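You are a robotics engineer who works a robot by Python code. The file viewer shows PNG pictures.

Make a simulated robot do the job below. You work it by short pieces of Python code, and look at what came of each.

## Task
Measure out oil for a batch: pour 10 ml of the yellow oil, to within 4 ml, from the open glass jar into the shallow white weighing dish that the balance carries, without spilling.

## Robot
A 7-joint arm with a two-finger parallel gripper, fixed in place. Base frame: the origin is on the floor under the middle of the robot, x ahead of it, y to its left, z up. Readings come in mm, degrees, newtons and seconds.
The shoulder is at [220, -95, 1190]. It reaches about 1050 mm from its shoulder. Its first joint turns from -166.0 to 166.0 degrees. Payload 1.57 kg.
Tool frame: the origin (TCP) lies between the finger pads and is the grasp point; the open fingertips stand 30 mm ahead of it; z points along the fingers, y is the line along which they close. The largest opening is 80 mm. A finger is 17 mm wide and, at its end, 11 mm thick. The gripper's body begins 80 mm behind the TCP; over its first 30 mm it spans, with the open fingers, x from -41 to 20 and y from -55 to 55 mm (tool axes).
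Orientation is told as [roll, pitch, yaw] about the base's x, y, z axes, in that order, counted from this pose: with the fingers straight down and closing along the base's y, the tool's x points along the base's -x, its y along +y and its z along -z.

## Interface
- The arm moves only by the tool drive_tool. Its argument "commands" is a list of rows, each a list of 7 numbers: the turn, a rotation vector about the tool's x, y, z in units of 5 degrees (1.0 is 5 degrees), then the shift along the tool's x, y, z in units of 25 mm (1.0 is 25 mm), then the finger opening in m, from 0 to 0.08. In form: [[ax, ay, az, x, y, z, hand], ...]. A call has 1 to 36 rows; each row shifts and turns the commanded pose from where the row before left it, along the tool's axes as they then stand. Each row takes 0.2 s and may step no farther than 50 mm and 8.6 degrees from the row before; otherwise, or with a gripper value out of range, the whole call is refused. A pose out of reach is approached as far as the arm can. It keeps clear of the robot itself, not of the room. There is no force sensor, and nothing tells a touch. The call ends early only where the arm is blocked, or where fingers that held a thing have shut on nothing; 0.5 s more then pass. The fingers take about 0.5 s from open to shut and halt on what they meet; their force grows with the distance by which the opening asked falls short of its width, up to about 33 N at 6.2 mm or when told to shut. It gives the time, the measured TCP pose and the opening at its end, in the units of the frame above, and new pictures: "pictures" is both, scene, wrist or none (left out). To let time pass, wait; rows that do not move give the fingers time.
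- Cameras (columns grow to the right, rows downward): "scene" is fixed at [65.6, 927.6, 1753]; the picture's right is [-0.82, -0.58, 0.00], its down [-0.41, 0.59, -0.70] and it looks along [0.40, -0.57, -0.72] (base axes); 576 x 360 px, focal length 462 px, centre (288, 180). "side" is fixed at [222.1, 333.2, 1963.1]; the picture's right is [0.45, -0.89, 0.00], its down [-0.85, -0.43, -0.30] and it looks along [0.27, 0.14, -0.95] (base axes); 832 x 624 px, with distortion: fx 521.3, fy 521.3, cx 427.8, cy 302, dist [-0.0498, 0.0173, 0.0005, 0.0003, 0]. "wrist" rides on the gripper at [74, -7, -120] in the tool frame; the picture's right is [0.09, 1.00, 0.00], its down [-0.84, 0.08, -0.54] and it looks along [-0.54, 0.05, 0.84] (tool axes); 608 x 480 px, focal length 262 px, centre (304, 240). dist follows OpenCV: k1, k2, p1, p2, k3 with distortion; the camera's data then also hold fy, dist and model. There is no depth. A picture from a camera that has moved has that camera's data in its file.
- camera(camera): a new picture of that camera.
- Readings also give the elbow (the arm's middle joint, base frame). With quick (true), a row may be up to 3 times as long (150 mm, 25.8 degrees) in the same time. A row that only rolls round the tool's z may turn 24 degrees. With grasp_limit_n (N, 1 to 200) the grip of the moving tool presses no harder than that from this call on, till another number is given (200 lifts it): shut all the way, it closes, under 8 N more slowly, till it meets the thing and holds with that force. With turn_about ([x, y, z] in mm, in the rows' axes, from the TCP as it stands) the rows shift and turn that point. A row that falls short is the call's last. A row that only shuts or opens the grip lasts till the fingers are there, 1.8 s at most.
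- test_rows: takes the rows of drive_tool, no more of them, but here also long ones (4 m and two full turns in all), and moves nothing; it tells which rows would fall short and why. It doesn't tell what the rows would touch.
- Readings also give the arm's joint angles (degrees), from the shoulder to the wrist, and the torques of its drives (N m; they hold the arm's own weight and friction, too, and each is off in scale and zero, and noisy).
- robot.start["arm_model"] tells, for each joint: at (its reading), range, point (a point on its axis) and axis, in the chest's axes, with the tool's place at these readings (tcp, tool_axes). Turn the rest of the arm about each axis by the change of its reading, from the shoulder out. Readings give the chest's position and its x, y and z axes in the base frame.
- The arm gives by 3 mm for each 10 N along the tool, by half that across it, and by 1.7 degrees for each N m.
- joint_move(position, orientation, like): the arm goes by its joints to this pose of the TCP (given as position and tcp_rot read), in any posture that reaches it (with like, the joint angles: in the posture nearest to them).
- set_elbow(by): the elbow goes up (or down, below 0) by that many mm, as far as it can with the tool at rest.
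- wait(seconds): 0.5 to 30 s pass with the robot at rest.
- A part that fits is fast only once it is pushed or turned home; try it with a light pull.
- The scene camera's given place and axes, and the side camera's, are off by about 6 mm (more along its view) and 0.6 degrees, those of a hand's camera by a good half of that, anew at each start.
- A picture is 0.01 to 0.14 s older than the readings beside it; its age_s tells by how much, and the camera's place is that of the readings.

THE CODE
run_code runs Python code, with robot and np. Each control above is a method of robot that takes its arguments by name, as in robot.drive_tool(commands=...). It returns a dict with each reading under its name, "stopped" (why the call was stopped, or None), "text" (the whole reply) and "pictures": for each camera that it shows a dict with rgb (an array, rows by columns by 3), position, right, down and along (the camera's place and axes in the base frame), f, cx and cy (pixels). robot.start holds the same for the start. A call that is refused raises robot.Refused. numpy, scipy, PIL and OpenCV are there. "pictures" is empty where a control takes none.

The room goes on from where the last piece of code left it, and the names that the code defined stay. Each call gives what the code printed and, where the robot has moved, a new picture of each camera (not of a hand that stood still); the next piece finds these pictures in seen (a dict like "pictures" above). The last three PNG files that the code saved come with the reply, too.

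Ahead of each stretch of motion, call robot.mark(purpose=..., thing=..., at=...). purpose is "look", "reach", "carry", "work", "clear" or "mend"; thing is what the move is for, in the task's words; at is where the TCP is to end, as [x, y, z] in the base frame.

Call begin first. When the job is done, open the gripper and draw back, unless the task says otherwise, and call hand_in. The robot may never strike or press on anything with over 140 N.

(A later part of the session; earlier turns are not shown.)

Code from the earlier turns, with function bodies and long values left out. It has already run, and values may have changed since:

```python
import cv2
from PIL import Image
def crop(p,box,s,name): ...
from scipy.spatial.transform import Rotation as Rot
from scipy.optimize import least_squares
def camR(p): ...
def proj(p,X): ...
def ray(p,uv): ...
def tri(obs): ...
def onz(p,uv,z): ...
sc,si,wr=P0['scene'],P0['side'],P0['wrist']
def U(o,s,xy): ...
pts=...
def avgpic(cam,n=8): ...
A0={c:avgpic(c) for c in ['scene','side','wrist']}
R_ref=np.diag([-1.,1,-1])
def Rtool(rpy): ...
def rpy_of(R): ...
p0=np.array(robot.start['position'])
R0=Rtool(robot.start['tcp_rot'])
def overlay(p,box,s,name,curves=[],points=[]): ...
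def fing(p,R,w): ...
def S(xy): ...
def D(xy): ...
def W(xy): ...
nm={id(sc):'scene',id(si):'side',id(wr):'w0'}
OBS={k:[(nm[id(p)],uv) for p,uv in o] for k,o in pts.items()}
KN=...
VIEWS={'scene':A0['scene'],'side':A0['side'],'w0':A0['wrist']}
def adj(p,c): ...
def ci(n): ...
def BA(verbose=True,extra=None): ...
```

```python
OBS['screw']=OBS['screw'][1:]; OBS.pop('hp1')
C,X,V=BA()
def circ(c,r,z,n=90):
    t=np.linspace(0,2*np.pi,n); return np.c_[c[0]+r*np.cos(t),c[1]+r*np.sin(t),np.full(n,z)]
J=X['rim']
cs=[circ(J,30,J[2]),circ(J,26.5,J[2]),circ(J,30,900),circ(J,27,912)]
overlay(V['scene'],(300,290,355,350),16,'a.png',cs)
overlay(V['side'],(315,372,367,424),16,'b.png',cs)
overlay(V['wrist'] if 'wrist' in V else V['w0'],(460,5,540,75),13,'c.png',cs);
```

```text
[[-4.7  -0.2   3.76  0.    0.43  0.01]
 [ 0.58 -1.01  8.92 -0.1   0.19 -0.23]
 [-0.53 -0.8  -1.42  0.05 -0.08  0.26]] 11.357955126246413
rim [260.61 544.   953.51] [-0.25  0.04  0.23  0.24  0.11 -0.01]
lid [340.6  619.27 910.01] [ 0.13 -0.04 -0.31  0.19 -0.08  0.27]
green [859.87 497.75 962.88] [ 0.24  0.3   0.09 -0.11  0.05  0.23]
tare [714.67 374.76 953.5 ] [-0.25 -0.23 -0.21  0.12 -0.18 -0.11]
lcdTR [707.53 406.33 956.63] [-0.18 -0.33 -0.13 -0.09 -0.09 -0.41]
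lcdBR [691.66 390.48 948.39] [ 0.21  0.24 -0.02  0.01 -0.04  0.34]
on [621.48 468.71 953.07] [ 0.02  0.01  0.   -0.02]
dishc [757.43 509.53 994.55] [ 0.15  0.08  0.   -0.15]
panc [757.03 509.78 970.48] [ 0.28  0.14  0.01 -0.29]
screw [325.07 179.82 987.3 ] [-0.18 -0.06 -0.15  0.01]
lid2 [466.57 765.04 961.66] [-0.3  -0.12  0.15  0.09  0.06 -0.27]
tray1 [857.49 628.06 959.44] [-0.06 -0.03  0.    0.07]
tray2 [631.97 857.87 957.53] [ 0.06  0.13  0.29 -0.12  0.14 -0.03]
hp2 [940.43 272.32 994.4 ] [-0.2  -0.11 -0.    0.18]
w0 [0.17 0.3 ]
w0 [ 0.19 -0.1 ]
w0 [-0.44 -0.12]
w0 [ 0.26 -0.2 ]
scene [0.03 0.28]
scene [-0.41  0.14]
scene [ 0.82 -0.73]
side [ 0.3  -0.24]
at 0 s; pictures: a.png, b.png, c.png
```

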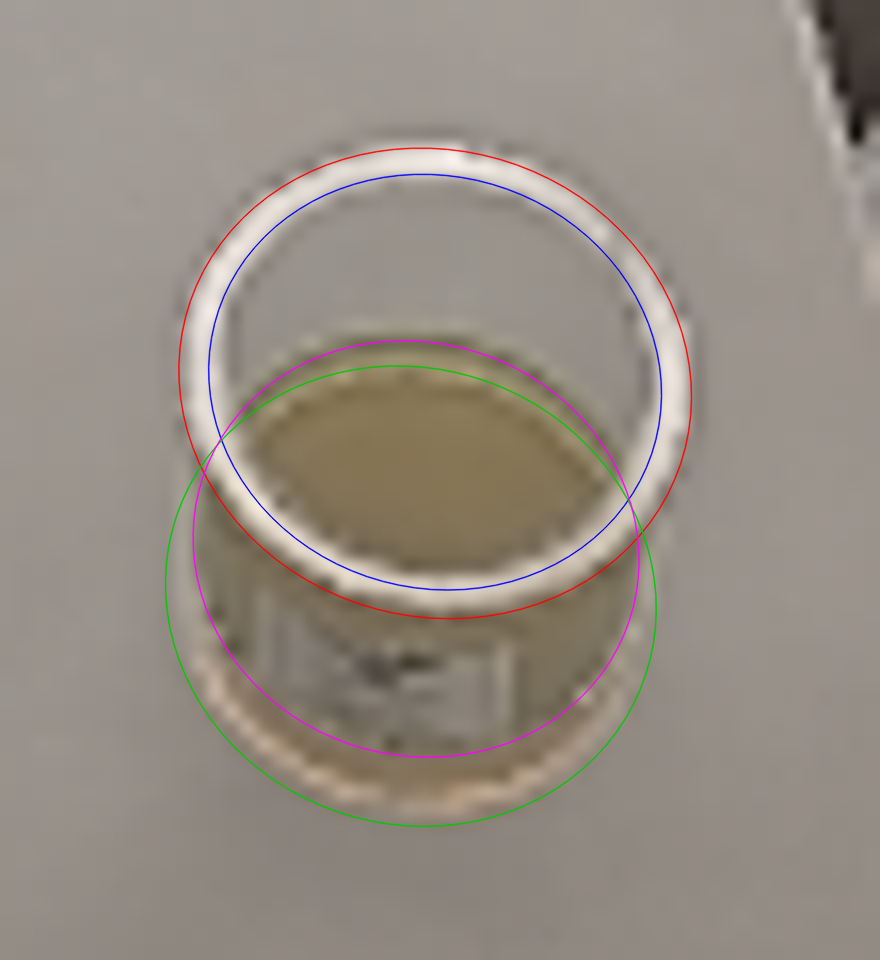

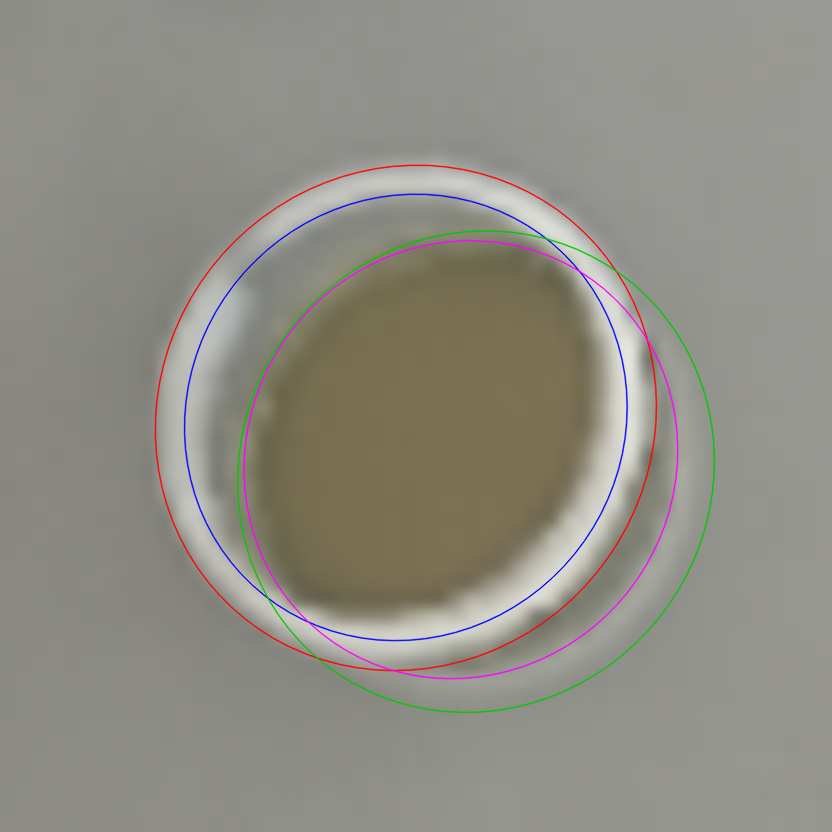

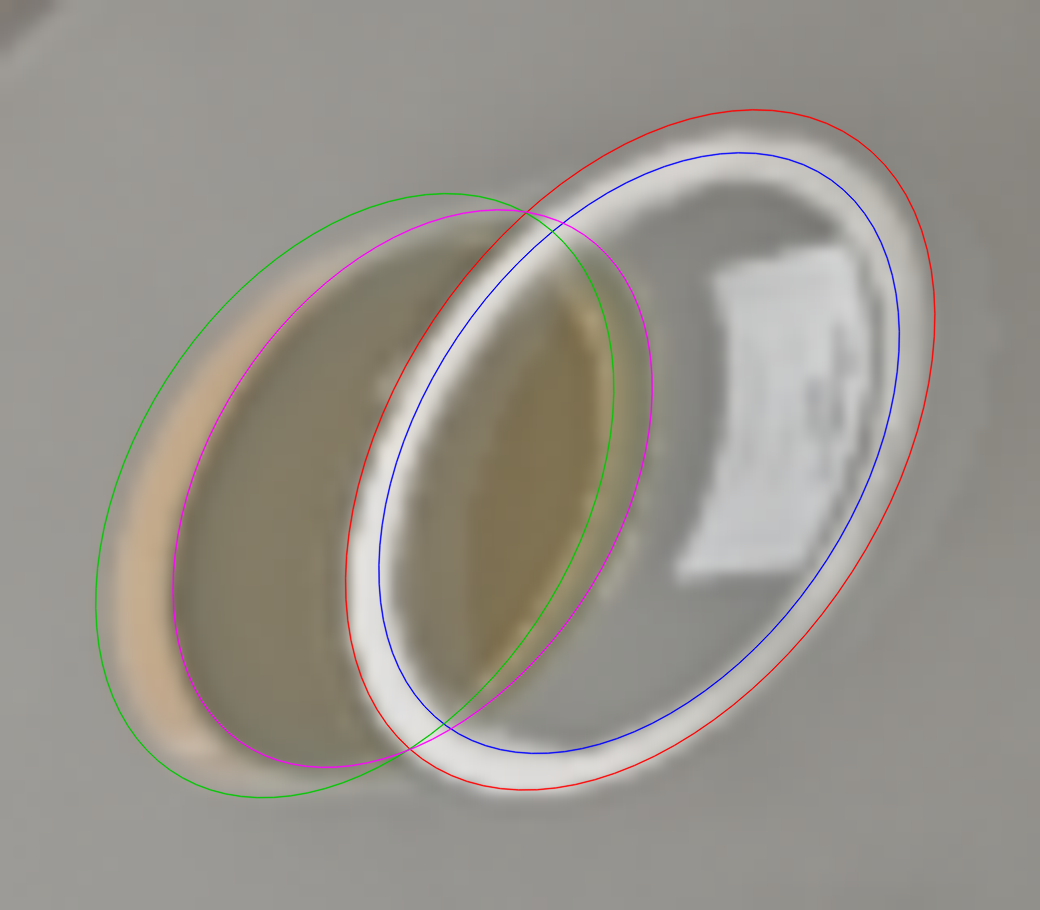

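```python
am=robot.start['arm_model']; CP=np.array(robot.start['chest position']); CA=np.array(robot.start['chest axes']).T
AT=np.array(am['at']); PT=np.array(am['point']); AX=np.array(am['axis']); AX/=np.linalg.norm(AX,axis=1)[:,None]; RG=np.array(am['range'])
def fk(q,full=False):
    R=np.eye(3);t=np.zeros(3);ps=[];axs=[]
    for i in range(7):
        ps.append(CP+CA@(R@PT[i]+t)); axs.append(CA@R@AX[i])
        Ri=Rot.from_rotvec(AX[i]*np.radians(q[i]-AT[i])).as_matrix()
        t=t+R@(PT[i]-Ri@PT[i]); R=R@Ri
    p=CP+CA@(R@np.array(am['tcp'])+t); Rt=CA@R@np.array(am['tool_axes']).T
    return (p,Rt,np.array(ps),np.array(axs)) if full else (p,Rt)
def ik(p,R,q):
    q=np.array(q,float)
    for it in range(60):
        pc,Rc,ps,axs=fk(q,True)
        e=np.r_[(p-pc)/300,Rot.from_matrix(R@Rc.T).as_rotvec()]
        if np.linalg.norm(e)<1e-4: break
        Jm=np.r_[np.cross(axs,pc-ps).T/300,axs.T]
        dq=Jm.T@np.linalg.solve(Jm@Jm.T+1e-4*np.eye(6),e); q+=np.degrees(dq)*min(1,.2/np.abs(dq).max())
    return q,np.linalg.norm(e)
def Rhp(psi,al):
    psi,al=np.radians([psi,al]); h=np.array([np.cos(psi),np.sin(psi),0]); up=np.array([0,0,1.])
    z=h*np.cos(al)-up*np.sin(al); x=h*np.sin(al)+up*np.cos(al); return np.c_[x,np.cross(z,x),z]
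def slerp(Ra,Rb,s): return Rot.from_rotvec(Rot.from_matrix(Rb@Ra.T).as_rotvec()*s).as_matrix()@Ra
def Rtilt(phi,th):
    a=np.array([-np.sin(np.radians(phi)),np.cos(np.radians(phi)),0]); return Rot.from_rotvec(a*np.radians(th)).as_matrix()
q0=np.array(robot.start['joint angles']); print(fk(q0)[0])
Dc=X['dishc']
for al in (25,35):
  for psi in (60,75,90,105,120):
    Rg=Rhp(psi,al); pg=np.array([J[0],J[1],928])-Rg[:,2]*10; q=q0
    for s in np.linspace(0,1,20): q,e=ik(p0+(pg-p0)*s,slerp(R0,Rg,s),q)
    print(al,psi,'grasp',q.round(0),round(e,3),'wrist',fk(q,True)[2][5].round(0),'elbow',fk(q,True)[2][3].round(0))
    if psi==90:
      for ps2,phi in ((60,90),(75,105),(90,135),(90,120),(30,0),(45,135)):
        R2=Rhp(ps2,al); p2=Dc+[0,0,50]-30*np.array([np.cos(np.radians(phi)),np.sin(np.radians(phi)),0]); q2=q
        for s in np.linspace(0,1,20): q2,e=ik(pg+(p2-pg)*s,slerp(Rg,R2,s),q2)
        qa=q2
        for th in np.linspace(0,80,10): q2,e=ik(p2,Rtilt(phi,th)@R2,q2)
        print('     ',ps2,phi,qa.round(0),q2.round(0),round(e,3))
def rsq(c,hw,rc,z,ang):
    P=[]
    for k in range(4):
        a0=np.pi/2*k; cc=(hw-rc)*np.sqrt(2)*np.array([np.cos(a0+np.pi/4),np.sin(a0+np.pi/4)])
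        for t in np.linspace(a0,a0+np.pi/2,8): P.append(cc+rc*np.array([np.cos(t),np.sin(t)]))
    P.append(P[0]); P=np.array(P); a=np.radians(ang); P=P@np.array([[np.cos(a),np.sin(a)],[-np.sin(a),np.cos(a)]])
    return np.c_[P+np.array(c[:2]),np.full(len(P),z)]
cs=[rsq(Dc,40,10,Dc[2],47),rsq(Dc,29,7,971,47),circ(Dc,58,970.5)]
overlay(V['scene'],(115,150,195,215),12,'a.png',cs)
overlay(V['side'],(430,155,510,230),12,'b.png',cs);
```

```text
[ 399.06  260.5  1303.48]
25 60 grasp [-103.   55.   -5.  119.  202.   68.  -19.] 0.0 wrist [ 154.  360. 1027.] elbow [ 139.  275. 1405.]
25 75 grasp [-89.  54.   3. 123. 177.  75. -25.] 0.0 wrist [ 205.  338. 1027.] elbow [ 225.  281. 1410.]
25 90 grasp [-75.  55.  10. 124. 155.  74. -30.] 0.0 wrist [ 261.  331. 1027.] elbow [ 308.  272. 1407.]
      60 90 [-41.  49.   3.  99. 142.  40.   3.] [-54.  63.   4.  51. 165. -82.  14.] 0.0
      75 105 [-35.  51.   4.  93. 110.  44.  20.] [-78.  70. -57.  61.  10.  63. 109.] 0.0
      90 135 [-33.  57.   1.  81.  81.  56.  33.] [-82.  62. -51.  83.  50.  18.  72.] 0.0
      90 120 [-33.  56.   1.  83.  82.  56.  31.] [-79.  67. -55.  67.  19.  50.  93.] 0.0
      30 0 [-60.  50.  -4.  97. 211.  41. -31.] [-50.  62. -19.  56. 257. -81.  32.] 0.0
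      45 135 [-48.  50.  -2.  97. 173.  37.  -9.] [-91.  77. -56.  92. 220.  37. -68.] 0.0
25 105 grasp [-63.  56.  17. 121. 135.  65. -29.] 0.0 wrist [ 316.  338. 1027.] elbow [ 383.  251. 1399.]
25 120 grasp [-52.  59.  24. 116. 114.  52. -21.] 0.0 wrist [ 367.  360. 1027.] elbow [ 446.  224. 1381.]
35 60 grasp [-58.  66.  48. 118.  66. -88. 162.] 0.0 wrist [ 164.  377. 1063.] elbow [ 409.  266. 1342.]
35 75 grasp [-42.  79.  62. 122.  50. -85. 138.] 0.0 wrist [ 211.  358. 1063.] elbow [ 516.  218. 1256.]
35 90 grasp [-82.  50.   3. 123. 161.  55. -17.] 0.0 wrist [ 261.  352. 1063.] elbow [ 266.  259. 1439.]
      60 90 [-40.  47.   5.  96. 137.  23.  17.] [ -53.   73.   14.   33.  166. -108.   22.] 0.0
      75 105 [-31.  50.  11.  90.  95.  28.  40.] [-76.  74. -57.  49.  -3.  78. 112.] 0.0
      90 135 [-34.  55.   3.  78.  67.  47.  50.] [-86.  70. -61.  78.  29.  26.  96.] 0.0
      90 120 [-34.  54.   3.  80.  69.  47.  49.] [-79.  71. -56.  60.   4.  60. 102.] 0.0
      30 0 [-74.  51. -27.  94. 216.  14. -10.] [-40.  68.  -1.  41. 247. -94.  46.] 0.0
      45 135 [-52.  49.  -7.  93. 169.  19.   6.] [-99. 100. -85.  87. 204.  -1.  -6.] 0.0
35 105 grasp [-68.  51.  13. 120. 141.  49. -19.] 0.0 wrist [ 310.  358. 1063.] elbow [ 348.  244. 1431.]
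35 120 grasp [-54.  55.  24. 115. 120.  38. -13.] 0.0 wrist [ 357.  377. 1063.] elbow [ 425.  220. 1410.]
at 0 s; pictures: a.png, b.png
```

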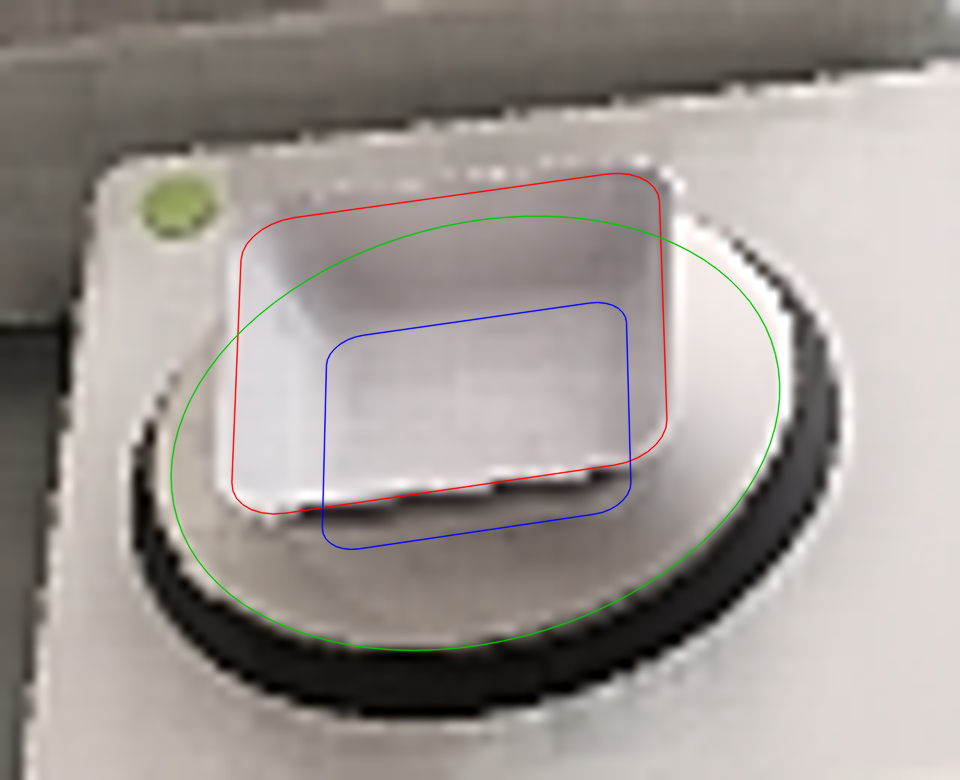

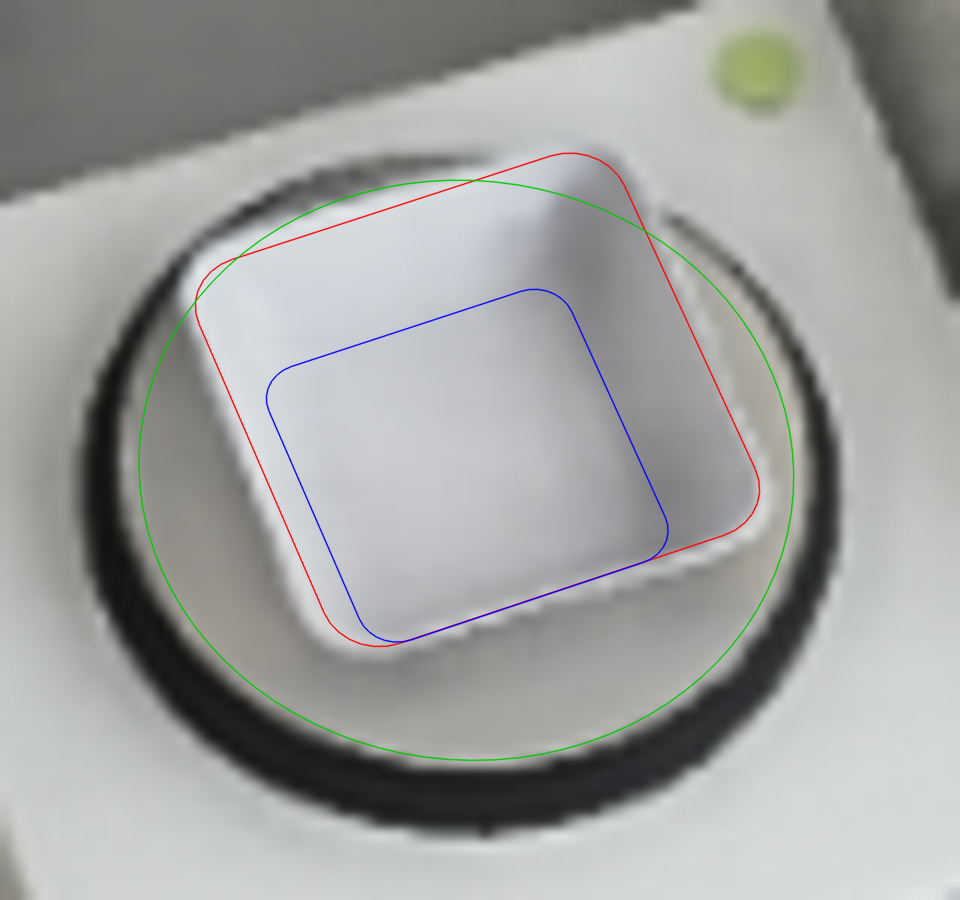

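```python
def rv(a,d): return Rot.from_rotvec(a*np.radians(d)).as_matrix()
TA=np.array(am['tool_axes']).T
def arm_ik(Wp,j3=0):
    def f(x): return fk([x[0],x[1],j3,x[2],0,0,0],True)[2][5]-Wp
    d=Wp-[220,-95,1190]; s=least_squares(f,[-np.degrees(np.arctan2(d[1],d[0])),45,80]); 
    return (np.array([s.x[0],s.x[1],j3,s.x[2]]) if s.cost<1 else None)
def ang_about(ax,a,b):
    a=a-ax*(a@ax); b=b-ax*(b@ax); return np.degrees(np.arctan2(ax@np.cross(a,b),a@b))
wrap=lambda a:(a+180)%360-180
def full_ik(p,R,j3=0):
    qa=arm_ik(p-225*R[:,2],j3)
    if qa is None: return None
    Ra=np.eye(3)
    for i in range(4): Ra=Ra@rv(AX[i],qa[i]-AT[i])
    M=Ra.T@CA.T@R@TA.T; z=M@AX[6]; c=(z@AX[4]-.25)/.75
    if abs(c)>1: return None
    out=[]
    for sg in (1,-1):
        j6=sg*np.degrees(np.arccos(c)); R6=rv(AX[5],j6-AT[5]); d5=ang_about(AX[4],R6@AX[6],z)
        R7=(rv(AX[4],d5)@R6).T@M; d7=ang_about(AX[6],np.array([1.,0,0]),R7@[1,0,0])
        out.append(np.r_[qa,wrap(d5+AT[4]),j6,wrap(d7+AT[6])])
    return out
def uh(phi): return np.array([np.cos(np.radians(phi)),np.sin(np.radians(phi)),0])
for al in (20,30):
  for psi in (45,60,90,105,120,135):
    Rg=Rhp(psi,al); pg=np.array([J[0],J[1],928])-Rg[:,2]*10; s=full_ik(pg,Rg); print(al,'grasp',psi,s[0].round(0),s[1][4:].round(0))
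  for psi,phi in ((90,135),(90,150),(90,180),(105,150),(105,180),(100,135),(30,90),(20,90),(10,60),(45,90),(0,-45),(10,-45),(0,-60),(45,0),(60,0)):
    print(al,psi,phi)
    for th in (0,40,62,78):
        R2=Rhp(psi,al); lipt=R2.T@(R2[:,2]*10+[0,0,25]+29*uh(phi)); R=Rtilt(phi,th)@R2
        lip=np.array([Dc[0],Dc[1],1000+53*np.cos(np.radians(th))])+8*uh(phi); p=lip-R@lipt; s=full_ik(p,R)
        print('    ',th,'w',(p-225*R[:,2]).round(0),*(['X'] if s is None else [s[0][3:].round(0),s[1][4:].round(0)]))
```

```text
158.] [112.  -4. -20.]
20 105 180
     0 w [ 836.  296. 1108.] [65. 64. 76. 32.] [ -73.  -76. -106.]
     40 w [ 780.  296. 1138.] [79. 84. 55. -9.] [ -67.  -55. -160.]
     62 w [ 741.  296. 1127.] [ 86. 104.  51. -43.] [-50. -51. 163.]
     78 w [ 713.  296. 1107.] [ 90. 118.  53. -71.] [-34. -53. 137.]
20 100 135
     0 w [ 811.  277. 1108.] [74. 72. 71. 28.] [ -69.  -71. -113.]
     40 w [ 751.  337. 1218.] [79. 49. 35. 50.] [-113.  -35. -112.]
     62 w [ 697.  391. 1236.] [79.  4. 22. 91.] [-165.  -22.  -77.]
     78 w [ 655.  433. 1228.] [ 79. -42.  27. 128.] [151. -27. -38.]
20 30 90
     0 w [ 566.  378. 1108.] [ 100. -161.   52.  -30.] [ 46. -52. 178.]
     40 w [ 566.  446. 1173.] [  89. -106.   44. -106.] [ 97. -44.  97.]
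     62 w [ 566.  501. 1174.] [  78.  -91.   59. -145.] [120. -59.  66.]
     78 w [ 566.  543. 1159.] [  68.  -90.   73. -169.] [130. -73.  52.]
20 20 90
     0 w [ 550.  413. 1108.] [  96. -144.   55.  -40.] [ 65. -55. 169.]
     40 w [ 550.  473. 1150.] [  85. -109.   57. -106.] [102. -57. 104.]
     62 w [ 550.  517. 1143.] [  76. -101.   69. -139.] [117. -69.  79.]
     78 w [ 550.  550. 1125.] [  67. -101.   80. -161.] [124. -80.  64.]
20 10 60
     0 w [ 529.  453. 1108.] [  91. -129.   61.  -50.] [ 84. -61. 163.]
     40 w [ 567.  518. 1193.] [  74.  -81.   63. -124.] [133. -63.  90.]
     62 w [ 599.  574. 1202.] [  53.  -74.   86. -164.] [156. -86.  67.]
     78 w [ 624.  617. 1190.] [ 23. -84. 115. 160.] [ 172. -115.   57.]
20 45 90
     0 w [ 601.  332. 1108.] [102. 171.  50. -15.] [  18.  -50. -169.]
     40 w [ 601.  411. 1202.] [  91.  -96.   24. -114.] [ 97. -24.  78.]
     62 w [ 601.  480. 1214.] [  77.  -70.   47. -164.] [134. -47.  41.]
     78 w [ 601.  533. 1204.] [ 65. -71.  67. 174.] [145. -67.  31.]
20 0 -45
     0 w [ 522.  524. 1108.] [  77. -114.   68.  -64.] [104. -68. 153.]
     40 w [ 578.  469. 1202.] [ 83. -84.  30. -47.] [111. -30. 148.]
     62 w [ 626.  420. 1214.] [ 86. -47.   8. -61.] [137.  -8. 123.]
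     78 w [ 664.  382. 1204.] [  87.   76.   12. -179.] [-98. -12.   7.]
20 10 -45
     0 w [ 525.  486. 1108.] [  85. -124.   60.  -55.] [ 88. -60. 158.]
     40 w [ 576.  435. 1183.] [  90. -118.   25.  -15.] [ 74. -25. 177.]
     62 w [ 618.  393. 1188.] [  92. -173.   11.   58.] [  13.  -11. -116.]
     78 w [ 651.  361. 1175.] [ 92. 133.  20. 117.] [-37. -20. -53.]
20 0 -60
     0 w [ 526.  528. 1108.] [  75. -113.   68.  -65.] [104. -68. 152.]
     40 w [ 560.  469. 1173.] [  85. -109.   37.  -22.] [ 90. -37. 177.]
     62 w [ 588.  421. 1174.] [  91. -136.   23.   26.] [  56.  -23. -142.]
     78 w [ 608.  385. 1159.] [  94. -175.   25.   74.] [ 17. -25. -94.]
20 45 0
     0 w [ 580.  353. 1108.] [102. 176.  50. -17.] [  22.  -50. -171.]
     40 w [ 659.  353. 1202.] [ 92.  95.  18. 100.] [-76. -18. -71.]
     62 w [ 727.  353. 1214.] [ 81.  51.  40. 144.] [-109.  -40.  -15.]
     78 w [ 781.  353. 1204.] [ 70.  40.  59. 154.] [-108.  -59.    5.]
20 60 0
     0 w [ 626.  318. 1108.] [101. 147.  50.  -3.] [  -7.  -50. -157.]
     40 w [ 694.  318. 1173.] [92. 95. 38. 81.] [-66. -38. -80.]
     62 w [ 749.  318. 1174.] [ 82.  69.  52. 114.] [-84. -52. -39.]
     78 w [ 791.  318. 1159.] [ 73.  58.  65. 129.] [-87. -65. -16.]
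30 grasp 45 [-102.   54.    0.  112. -132.   62.  -31.] [  81.  -62. -177.]
30 grasp 60 [ -97.   53.    0.  119. -156.   62.  -23.] [  58.  -62. -170.]
30 grasp 90 [-85.  52.   0. 124. 157.  65. -17.] [  12.  -65. -162.]
30 grasp 105 [-78.  52.   0. 121. 134.  63. -13.] [ -12.  -63. -159.]
30 grasp 120 [-73.  53.   0. 116. 111.  62.  -7.] [ -36.  -62. -153.]
30 grasp 135 [-70.  55.   0. 108.  87.  64.   1.] [ -58.  -64. -144.]
30 90 135
     0 w [ 772.  291. 1146.] [81. 78. 53. 38.] [ -74.  -53. -114.]
     40 w [ 702.  362. 1223.] [84. 39. 16. 75.] [-133.  -16.  -97.]
     62 w [ 650.  414. 1221.] [ 83. -53.  18. 156.] [136. -18. -14.]
     78 w [ 611.  452. 1199.] [ 82. -81.  33. 169.] [116. -33.   6.]
30 90 150
     0 w [ 776.  296. 1146.] [80. 77. 53. 39.] [ -75.  -53. -113.]
     40 w [ 698.  341. 1196.] [ 88. 100.  16.  11.] [ -72.  -16. -161.]
     62 w [ 645.  371. 1184.] [  91. -163.   14.  -97.] [ 24. -14.  90.]
     78 w [ 608.  393. 1158.] [  93. -145.   29. -130.] [ 49. -29.  64.]
30 90 180
     0 w [ 778.  306. 1146.] [78. 77. 52. 41.] [ -76.  -52. -112.]
     40 w [ 712.  306. 1130.] [ 90. 120.  45. -27.] [-37. -45. 177.]
     62 w [ 681.  306. 1094.] [ 94. 136.  57. -66.] [-14. -57. 145.]
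     78 w [ 665.  306. 1059.] [ 95. 139.  69. -89.] [ -3. -69. 129.]
30 105 150
     0 w [ 828.  302. 1146.] [67. 56. 68. 41.] [ -86.  -68. -101.]
     40 w [ 742.  352. 1223.] [78. 44. 30. 51.] [-121.  -30. -114.]
     62 w [ 678.  389. 1221.] [83. -5. 11. 99.] [180. -11. -75.]
     78 w [ 631.  416. 1199.] [ 86. -88.  18. 171.] [101. -18.  -0.]
30 105 180
     0 w [ 831.  313. 1146.] [65. 56. 68. 43.] [ -87.  -68. -100.]
     40 w [ 753.  313. 1164.] [82. 88. 41. -4.] [ -71.  -41. -162.]
     62 w [ 706.  313. 1140.] [ 90. 121.  40. -51.] [-39. -40. 150.]
     78 w [ 676.  313. 1110.] [ 94. 138.  49. -83.] [-17. -49. 122.]
30 100 135
     0 w [ 808.  294. 1146.] [73. 63. 63. 40.] [ -83.  -63. -106.]
     40 w [ 733.  369. 1237.] [77. 25. 31. 76.] [-139.  -31.  -88.]
     62 w [ 676.  425. 1241.] [ 76. -27.  29. 119.] [168. -29. -46.]
     78 w [ 634.  468. 1222.] [ 75. -58.  39. 138.] [142. -39. -22.]
30 30 90
     0 w [ 581.  387. 1146.] [  97. -148.   36.  -34.] [ 51. -36. 164.]
     40 w [ 581.  477. 1196.] [  81.  -84.   48. -129.] [121. -48.  76.]
     62 w [ 581.  538. 1184.] [  67.  -82.   71. -162.] [137. -71.  58.]
     78 w [ 581.  581. 1158.] [ 54. -88.  88. 177.] [144. -88.  48.]
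30 20 90
     0 w [ 566.  419. 1146.] [  93. -129.   41.  -47.] [ 72. -41. 154.]
     40 w [ 566.  501. 1175.] [  78.  -91.   60. -124.] [121. -60.  88.]
     62 w [ 566.  553. 1155.] [  65.  -92.   79. -155.] [133. -79.  70.]
     78 w [ 566.  588. 1127.] [  54.  -98.   93. -176.] [138. -93.  60.]
30 10 60
     0 w [ 547.  456. 1146.] [  89. -114.   49.  -58.] [ 92. -49. 148.]
     40 w [ 595.  540. 1214.] [  64.  -69.   71. -140.] [150. -71.  79.]
     62 w [ 630.  600. 1209.] [ 34. -75. 106. 178.] [ 172. -106.   66.]
     78 w [ 655.  644. 1187.] X
30 45 90
     0 w [ 614.  345. 1146.] [100. 178.  32. -12.] [  14.  -32. -175.]
     40 w [ 614.  445. 1223.] [  83.  -66.   34. -148.] [132. -34.  49.]
     62 w [ 614.  518. 1221.] [  67.  -65.   63. -179.] [149. -63.  35.]
     78 w [ 614.  572. 1199.] [ 51. -73.  85. 161.] [156. -85.  31.]
30 0 -45
     0 w [ 539.  524. 1146.] [ 75. -99.  59. -72.] [112. -59. 140.]
     40 w [ 610.  454. 1223.] [ 81. -55.  22. -73.] [136. -22. 118.]
     62 w [ 662.  402. 1221.] [  84.   32.   13. -146.] [-141.  -13.   41.]
     78 w [ 700.  364. 1199.] [ 84.  70.  26. 177.] [-96. -26.  11.]
30 10 -45
     0 w [ 542.  489. 1146.] [  83. -109.   50.  -63.] [ 97. -50. 143.]
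     40 w [ 608.  423. 1205.] [ 88. -93.  11. -35.] [ 92. -11. 150.]
     62 w [ 655.  377. 1197.] [ 89. 107.  13. 135.] [-67. -13. -38.]
     78 w [ 688.  343. 1173.] [ 89. 101.  30. 140.] [-63. -30. -25.]
30 0 -60
     0 w [ 543.  528. 1146.] [ 74. -99.  59. -73.] [113. -59. 139.]
     40 w [ 588.  450. 1196.] [ 85. -97.  23. -28.] [ 95. -23. 163.]
     62 w [ 619.  397. 1184.] [  91. -170.   13.   62.] [  17.  -13. -112.]
     78 w [ 640.  360. 1158.] [ 94. 149.  26. 105.] [-18. -26. -62.]
30 45 0
     0 w [ 593.  366. 1146.] [  99. -177.   32.  -15.] [  20.  -32. -179.]
     40 w [ 692.  366. 1223.] [ 85.  50.  27. 138.] [-116.  -27.  -28.]
     62 w [ 766.  366. 1221.] [ 71.  35.  56. 150.] [-115.  -56.   -0.]
     78 w [ 820.  366. 1199.] [ 58.  30.  76. 154.] [-107.  -76.   17.]
30 60 0
     0 w [ 635.  333. 1146.] [ 98. 146.  33.   8.] [ -18.  -33. -155.]
     40 w [ 725.  333. 1196.] [ 84.  67.  41. 105.] [-92. -41. -53.]
     62 w [ 786.  333. 1184.] [ 72.  50.  63. 125.] [-96. -63. -21.]
     78 w [ 829.  333. 1158.] [ 62.  44.  79. 134.] [-91. -79.  -1.]
at 0 s; pictures: none, as the robot has not moved
```

```python
def rows_from(p,R,poses,w):
    rows=[]
    for i,(p2,R2) in enumerate(poses):
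        r=np.degrees(Rot.from_matrix(R.T@R2).as_rotvec())/5; d=R.T@(p2-p)/25
        rows.append([*map(float,r),*map(float,d),float(w[i] if np.ndim(w) else w)]); p,R=p2,R2
    return rows
def ease(n): 
    t=np.arange(1,n+1)/n; return t*t*(3-2*t)
def bez(P,s):
    P=[np.array(x,float) for x in P]
    while len(P)>1: P=[a+(b-a)*s for a,b in zip(P[:-1],P[1:])]
    return P[0]
def stat(rows):
    r=np.array(rows); print(len(r),'max deg',np.linalg.norm(r[:,:3],axis=1).max()*5,'max mm',np.linalg.norm(r[:,3:6],axis=1).max()*25)
print('edge',onz(V['side'],(300,455),900),onz(V['side'],(550,370),900))
AL=25;PSG=103
Rg=Rhp(PSG,AL); JC=np.array([J[0],J[1],928.]); pg=JC-12*Rg[:,2]; ppre=JC-88*Rg[:,2]
path1=[(bez([p0,p0+[-20,70,-90],ppre-60*Rg[:,2]+[0,0,50],ppre],s),slerp(R0,Rg,s)) for s in ease(19)]
rows1=rows_from(p0,R0,path1,.08); stat(rows1)
for p,R in path1[::2]: print(p.round(0),full_ik(p,R)[0].round(0))
print(robot.test_rows(commands=rows1)['text'])
R2=Rhp(62,AL); PHI=2
lipt=R2.T@(R2[:,2]*12+[0,0,25]+29*uh(PHI))
seq=path1+[(pg,Rg),(pg+[0,0,110],Rg),(np.array([600,500,1060.]),R2)]
for th in (20,40,60,70,82):
    R=Rtilt(PHI,th)@R2; seq.append((np.array([Dc[0]+6,Dc[1],1010+53*np.cos(np.radians(th))])-R@lipt,R))
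print(robot.test_rows(commands=rows_from(p0,R0,seq,.08))['text'])
```

```text
edge [129.86 571.27 900.  ] [504.47 200.51 900.  ]
19 max deg 7.680959567266936 max mm 36.82289366378538
[ 401.  262. 1300.] [-63.  -2.   0. 113. -23.  82.  40.]
[ 396.  275. 1283.] [-62.  -0.   0. 114. -17.  77.  43.]
[ 386.  297. 1250.] [-61.   2.   0. 117.  -5.  69.  47.]
[ 367.  327. 1201.] [-61.   6.   0. 122.  13.  56.  49.]
[ 343.  361. 1143.] [-62.  12.   0. 128.  41.  42.  41.]
[ 319.  395. 1084.] [-64.  21.   0. 133.  82.  39.  14.]
[ 298.  424. 1032.] [-67.  31.   0. 135. 111.  50. -10.]
[286. 447. 995.] [-71.  41.   0. 135. 123.  65. -20.]
[280. 461. 972.] [-73.  47.   0. 134. 128.  75. -23.]
[279. 466. 965.] [-74.  49.   0. 134. 129.  79. -24.]
every row is in reach
every row is in reach
at 0 s; pictures: scene, wrist, side
```

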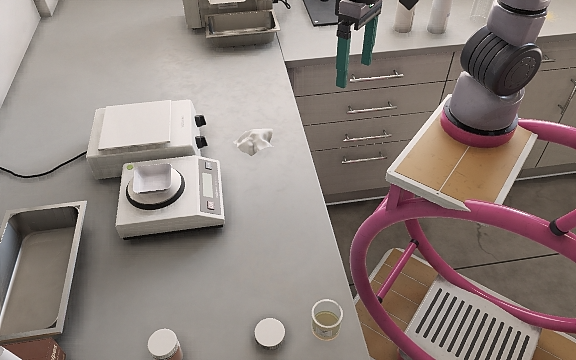

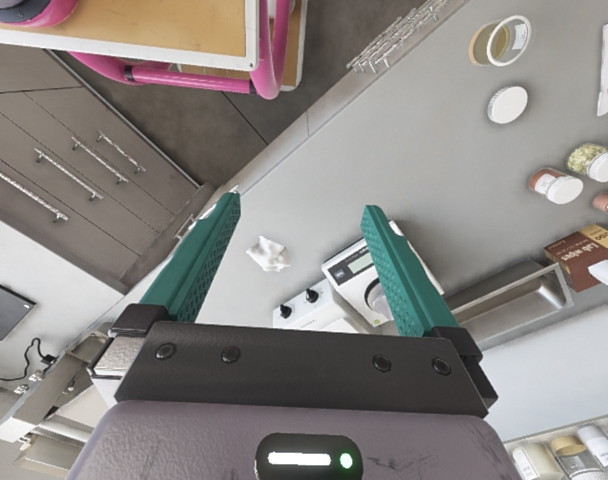

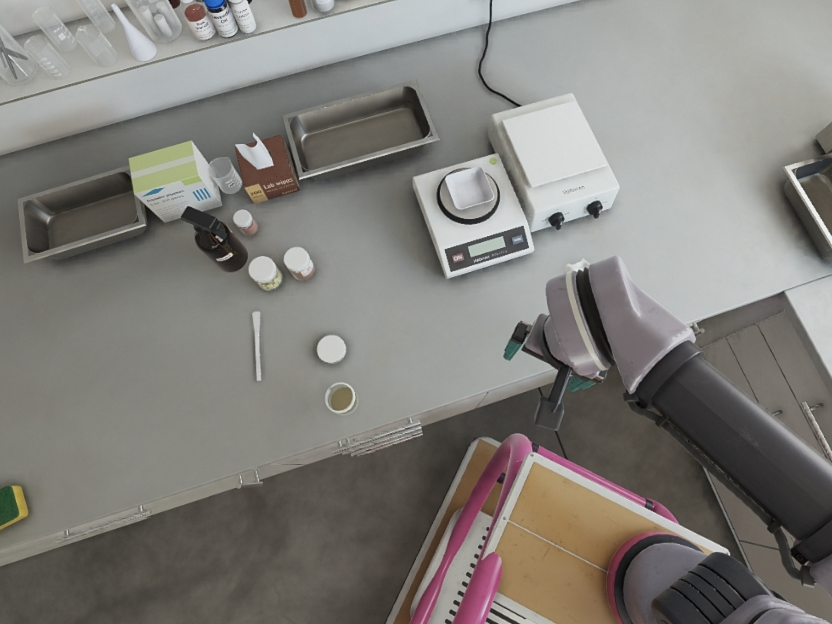

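```python
ppre=JC-78*Rg[:,2]
path1=[(bez([p0,p0+[-20,80,-90],ppre-45*Rg[:,2]+[0,0,50],ppre],s),slerp(R0,Rg,s)) for s in ease(19)]
CMD=[p0,R0]
def go(path,w,**kw):
    global last
    rows=rows_from(CMD[0],CMD[1],path,w); stat(rows)
    last=robot.drive_tool(commands=rows,**kw); CMD[:]=path[-1]
    print(last['text']); print('cmd',CMD[0],'err',np.array(last['position'])-CMD[0],np.degrees(Rot.from_matrix(Rtool(last['tcp_rot'])@CMD[1].T).as_rotvec()))
    return last
robot.mark(purpose='reach',thing='open glass jar',at=[float(v) for v in pg])
go(path1,.08);
```

```text
19 max deg 7.680959567266936 max mm 38.25662473430228
clock: 4.9
position: [276.1, 477.3, 964.3]
tcp_rot: [-0.1, 64.8, -77.1]
gripper_width: 80.3
joint angles: [-61.9, 50.0, 14.1, 132.3, 133.5, 71.7, -31.2]
joint torques: [-0.18, -22.58, 2.84, -1.38, -0.02, 0.66, 0.06]
elbow: [381.1, 225.1, 1439.1]
joints allow a turn about the tool's z of: [260.0, -190.0]
chest position: [221.5, 0.7, 1189.4]
chest axes: [[1.0, 0.0, -0.0007], [0.0, 1.0, -0.0005], [0.0007, 0.0005, 1.0]]
cmd [276.51 475.12 960.96] err [-0.41  2.18  3.34] [-0.2  -0.   -0.01]
at 5 s; pictures: scene, wrist, side
```

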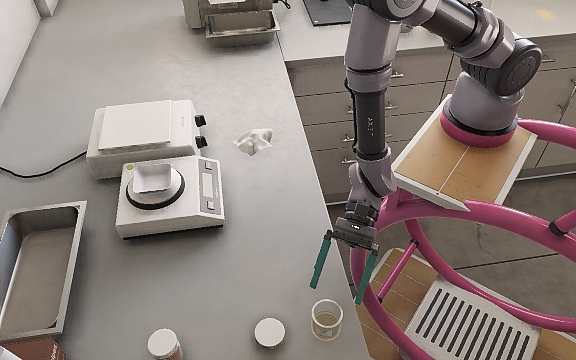

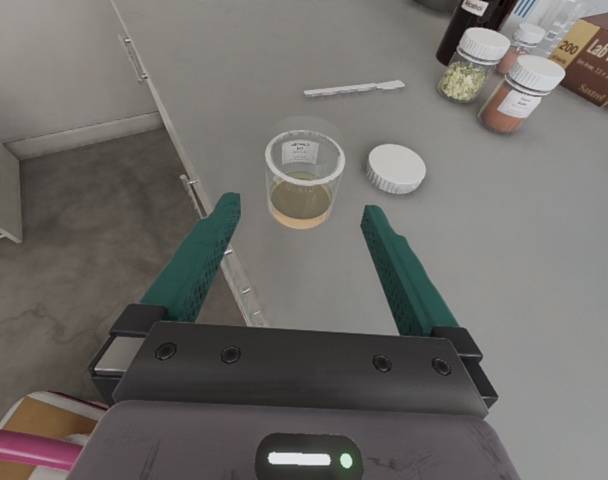

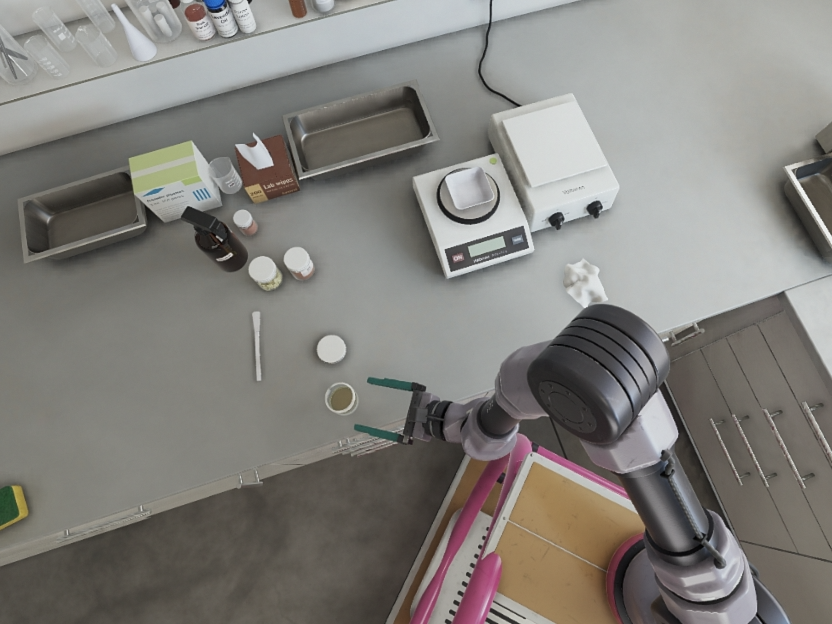

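```python
A1={c:avgpic(c,10) for c in ['scene','side','wrist']}
p1=np.array(last['position']); R1=Rtool(last['tcp_rot'])
print(R1.T@(A1['wrist']['position']-p1), R0.T@(A0['wrist']['position']-p0), fk(np.array(last['joint angles']))[0])
print(camR(A1['wrist'])@R1, camR(A0['wrist'])@R0)
w1=adj(A1['wrist'],C[2])
cs=[circ(J,29,J[2]),circ(J,26,J[2]),circ(J,29,900),circ(J,27,912)]
crop(w1,(250,105,360,240),9,'a.png')
overlay(w1,(250,105,360,240),9,'b.png',cs)
crop(w1,(290,10,590,210),5,'c.png')
```

```text
[  71.77   -6.62 -119.67] [  74.31   -5.71 -122.26] [275.46 476.02 964.24]
[[ 0.09  1.    0.  ]
 [-0.84  0.08 -0.54]
 [-0.54  0.05  0.84]] [[ 0.09  1.   -0.  ]
 [-0.84  0.08 -0.54]
 [-0.54  0.05  0.84]]
at 5 s; pictures: a.png, b.png, c.png
```

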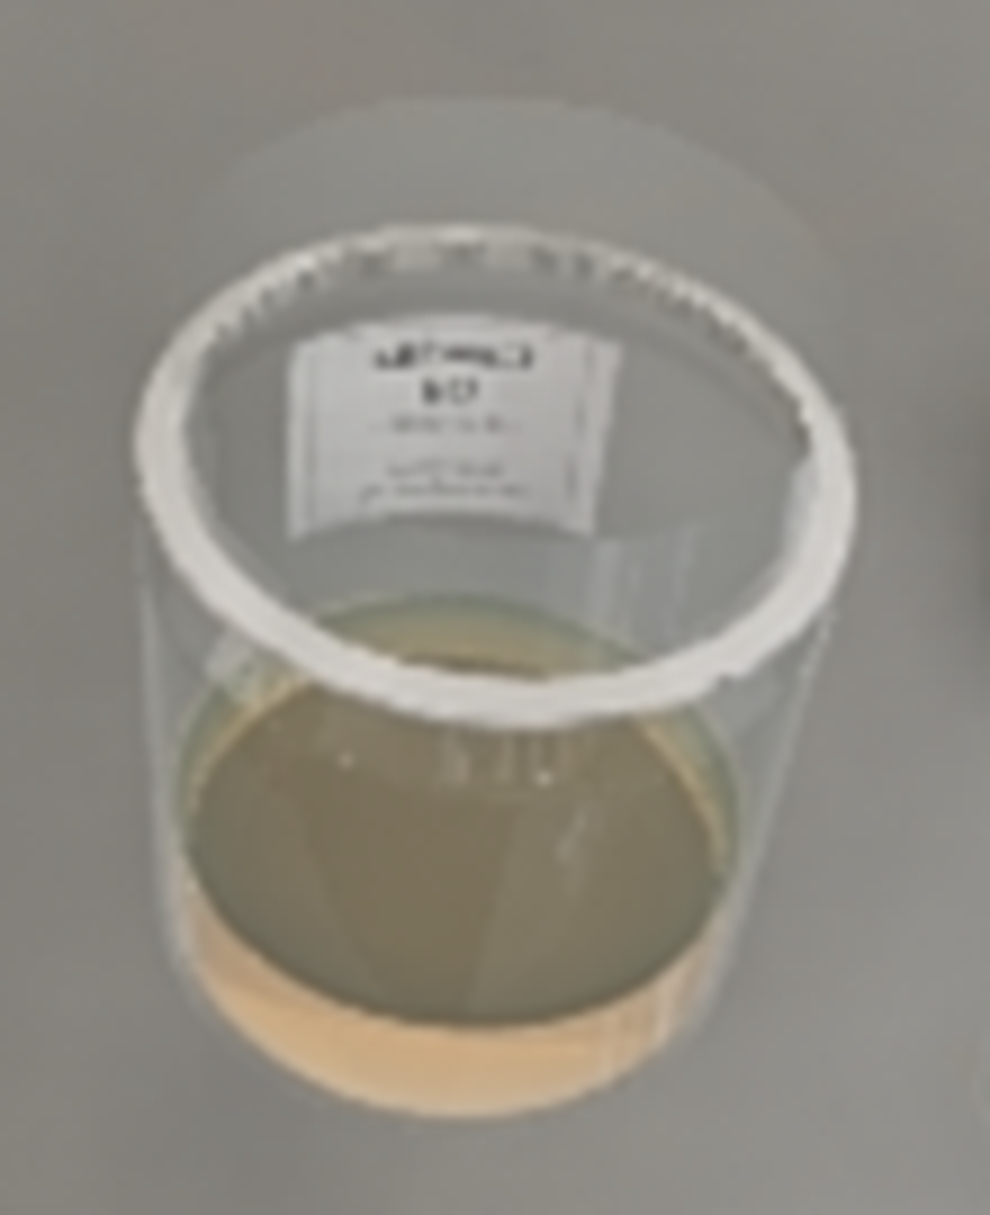

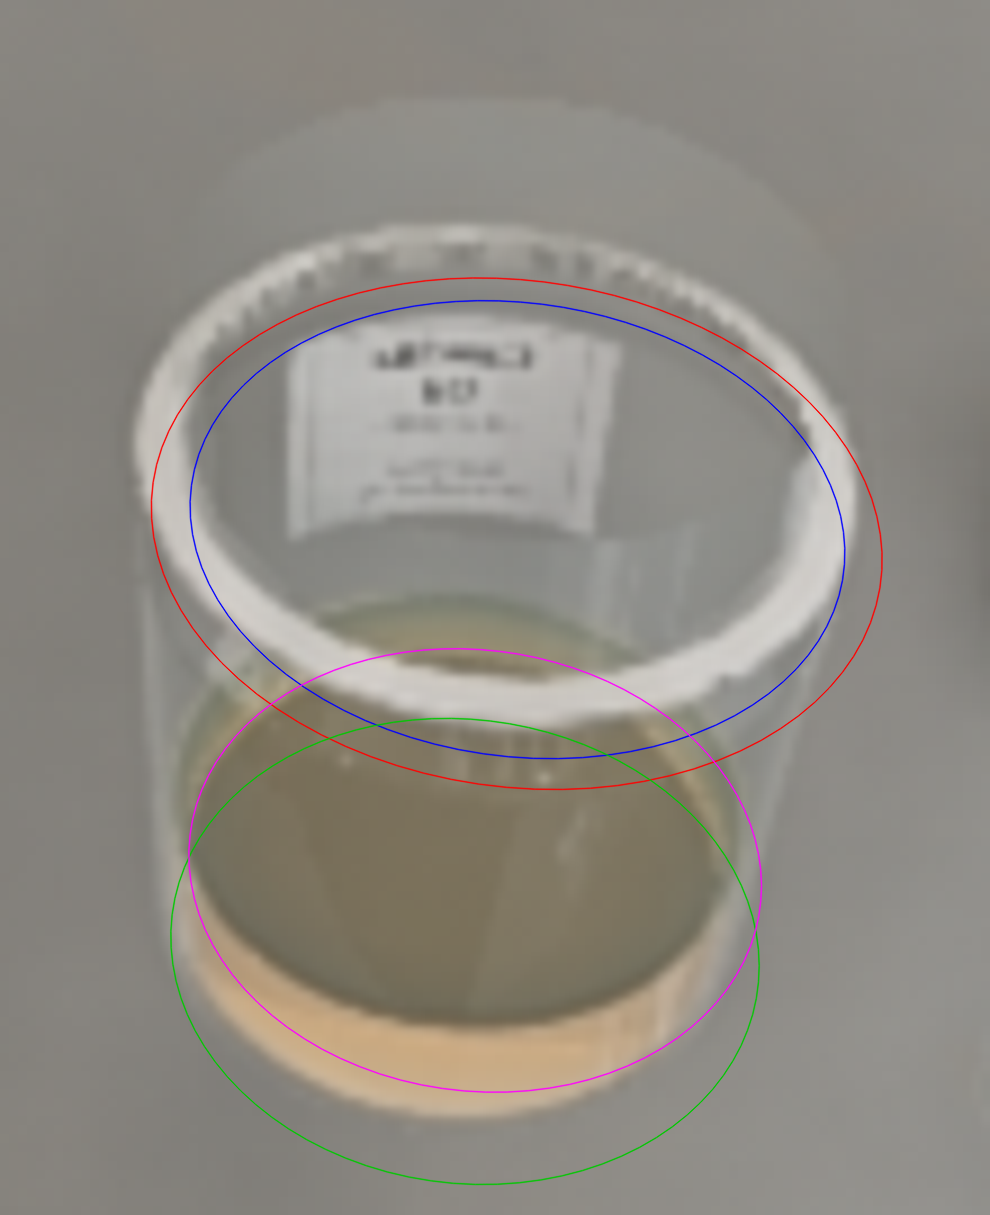

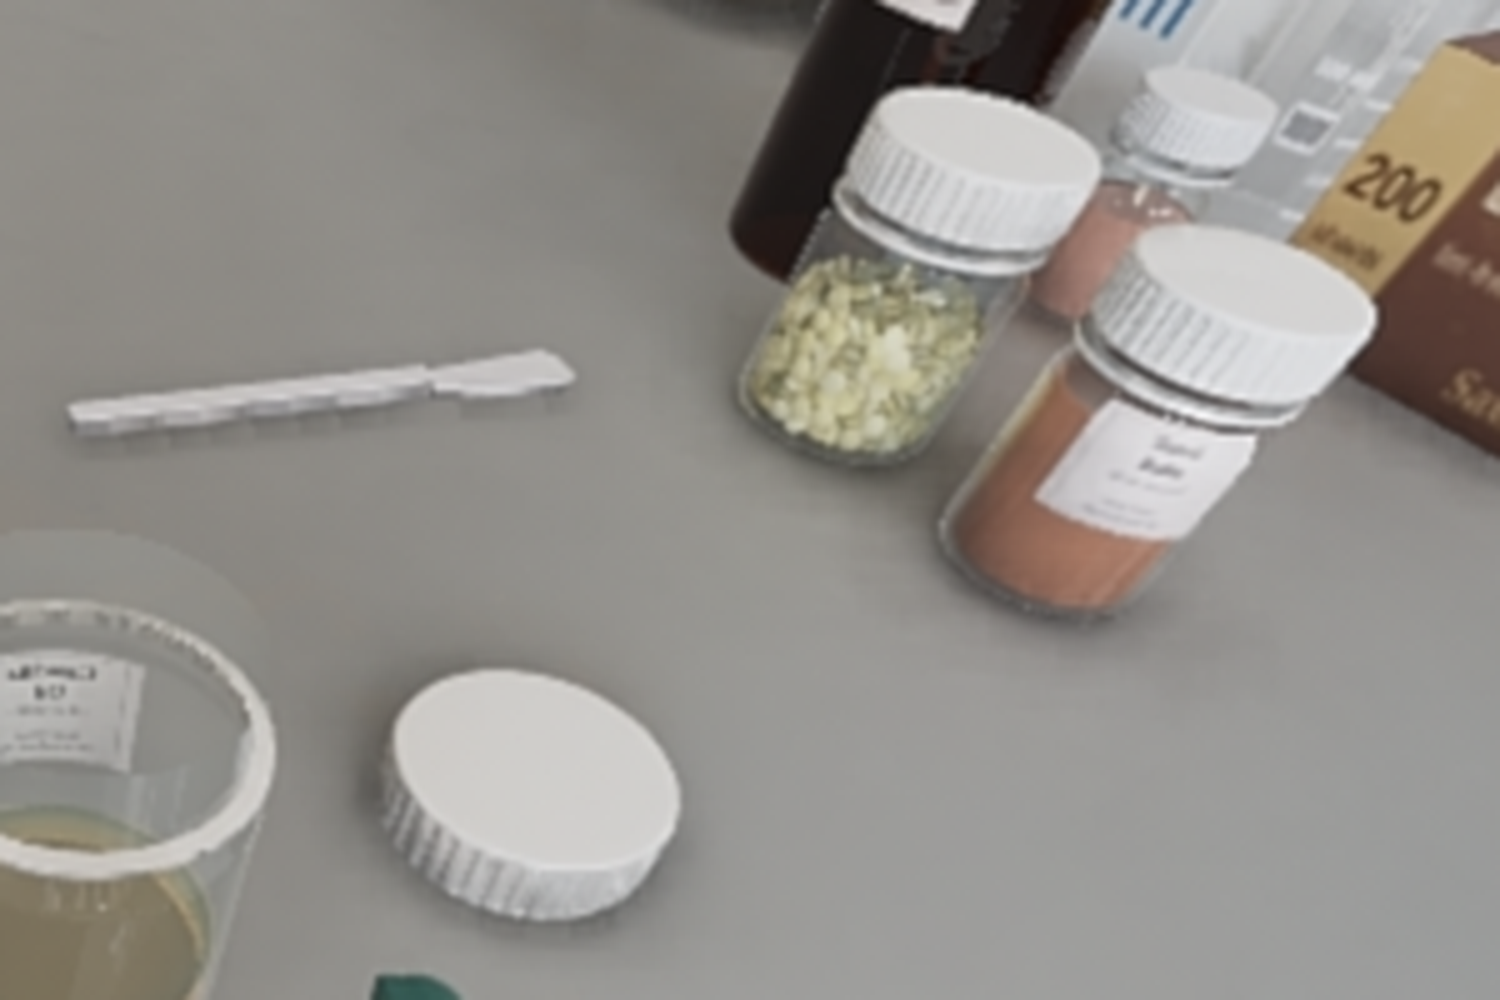

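```python
A1['wrist']=avgpic('wrist',30)
def enh(p,lo,hi):
    q=dict(p); q['rgb']=np.clip((p['f32']-lo)/(hi-lo)*255,0,255).astype(np.uint8); return q
crop(enh(A1['wrist'],120,160),(250,105,360,240),9,'a.png')
crop(enh(A0['wrist'],120,170),(460,0,550,75),11,'b.png')
crop(enh(A1['scene'],130,180),(300,285,355,350),15,'c.png')
```

```text
at 5 s; pictures: a.png, b.png, c.png
```

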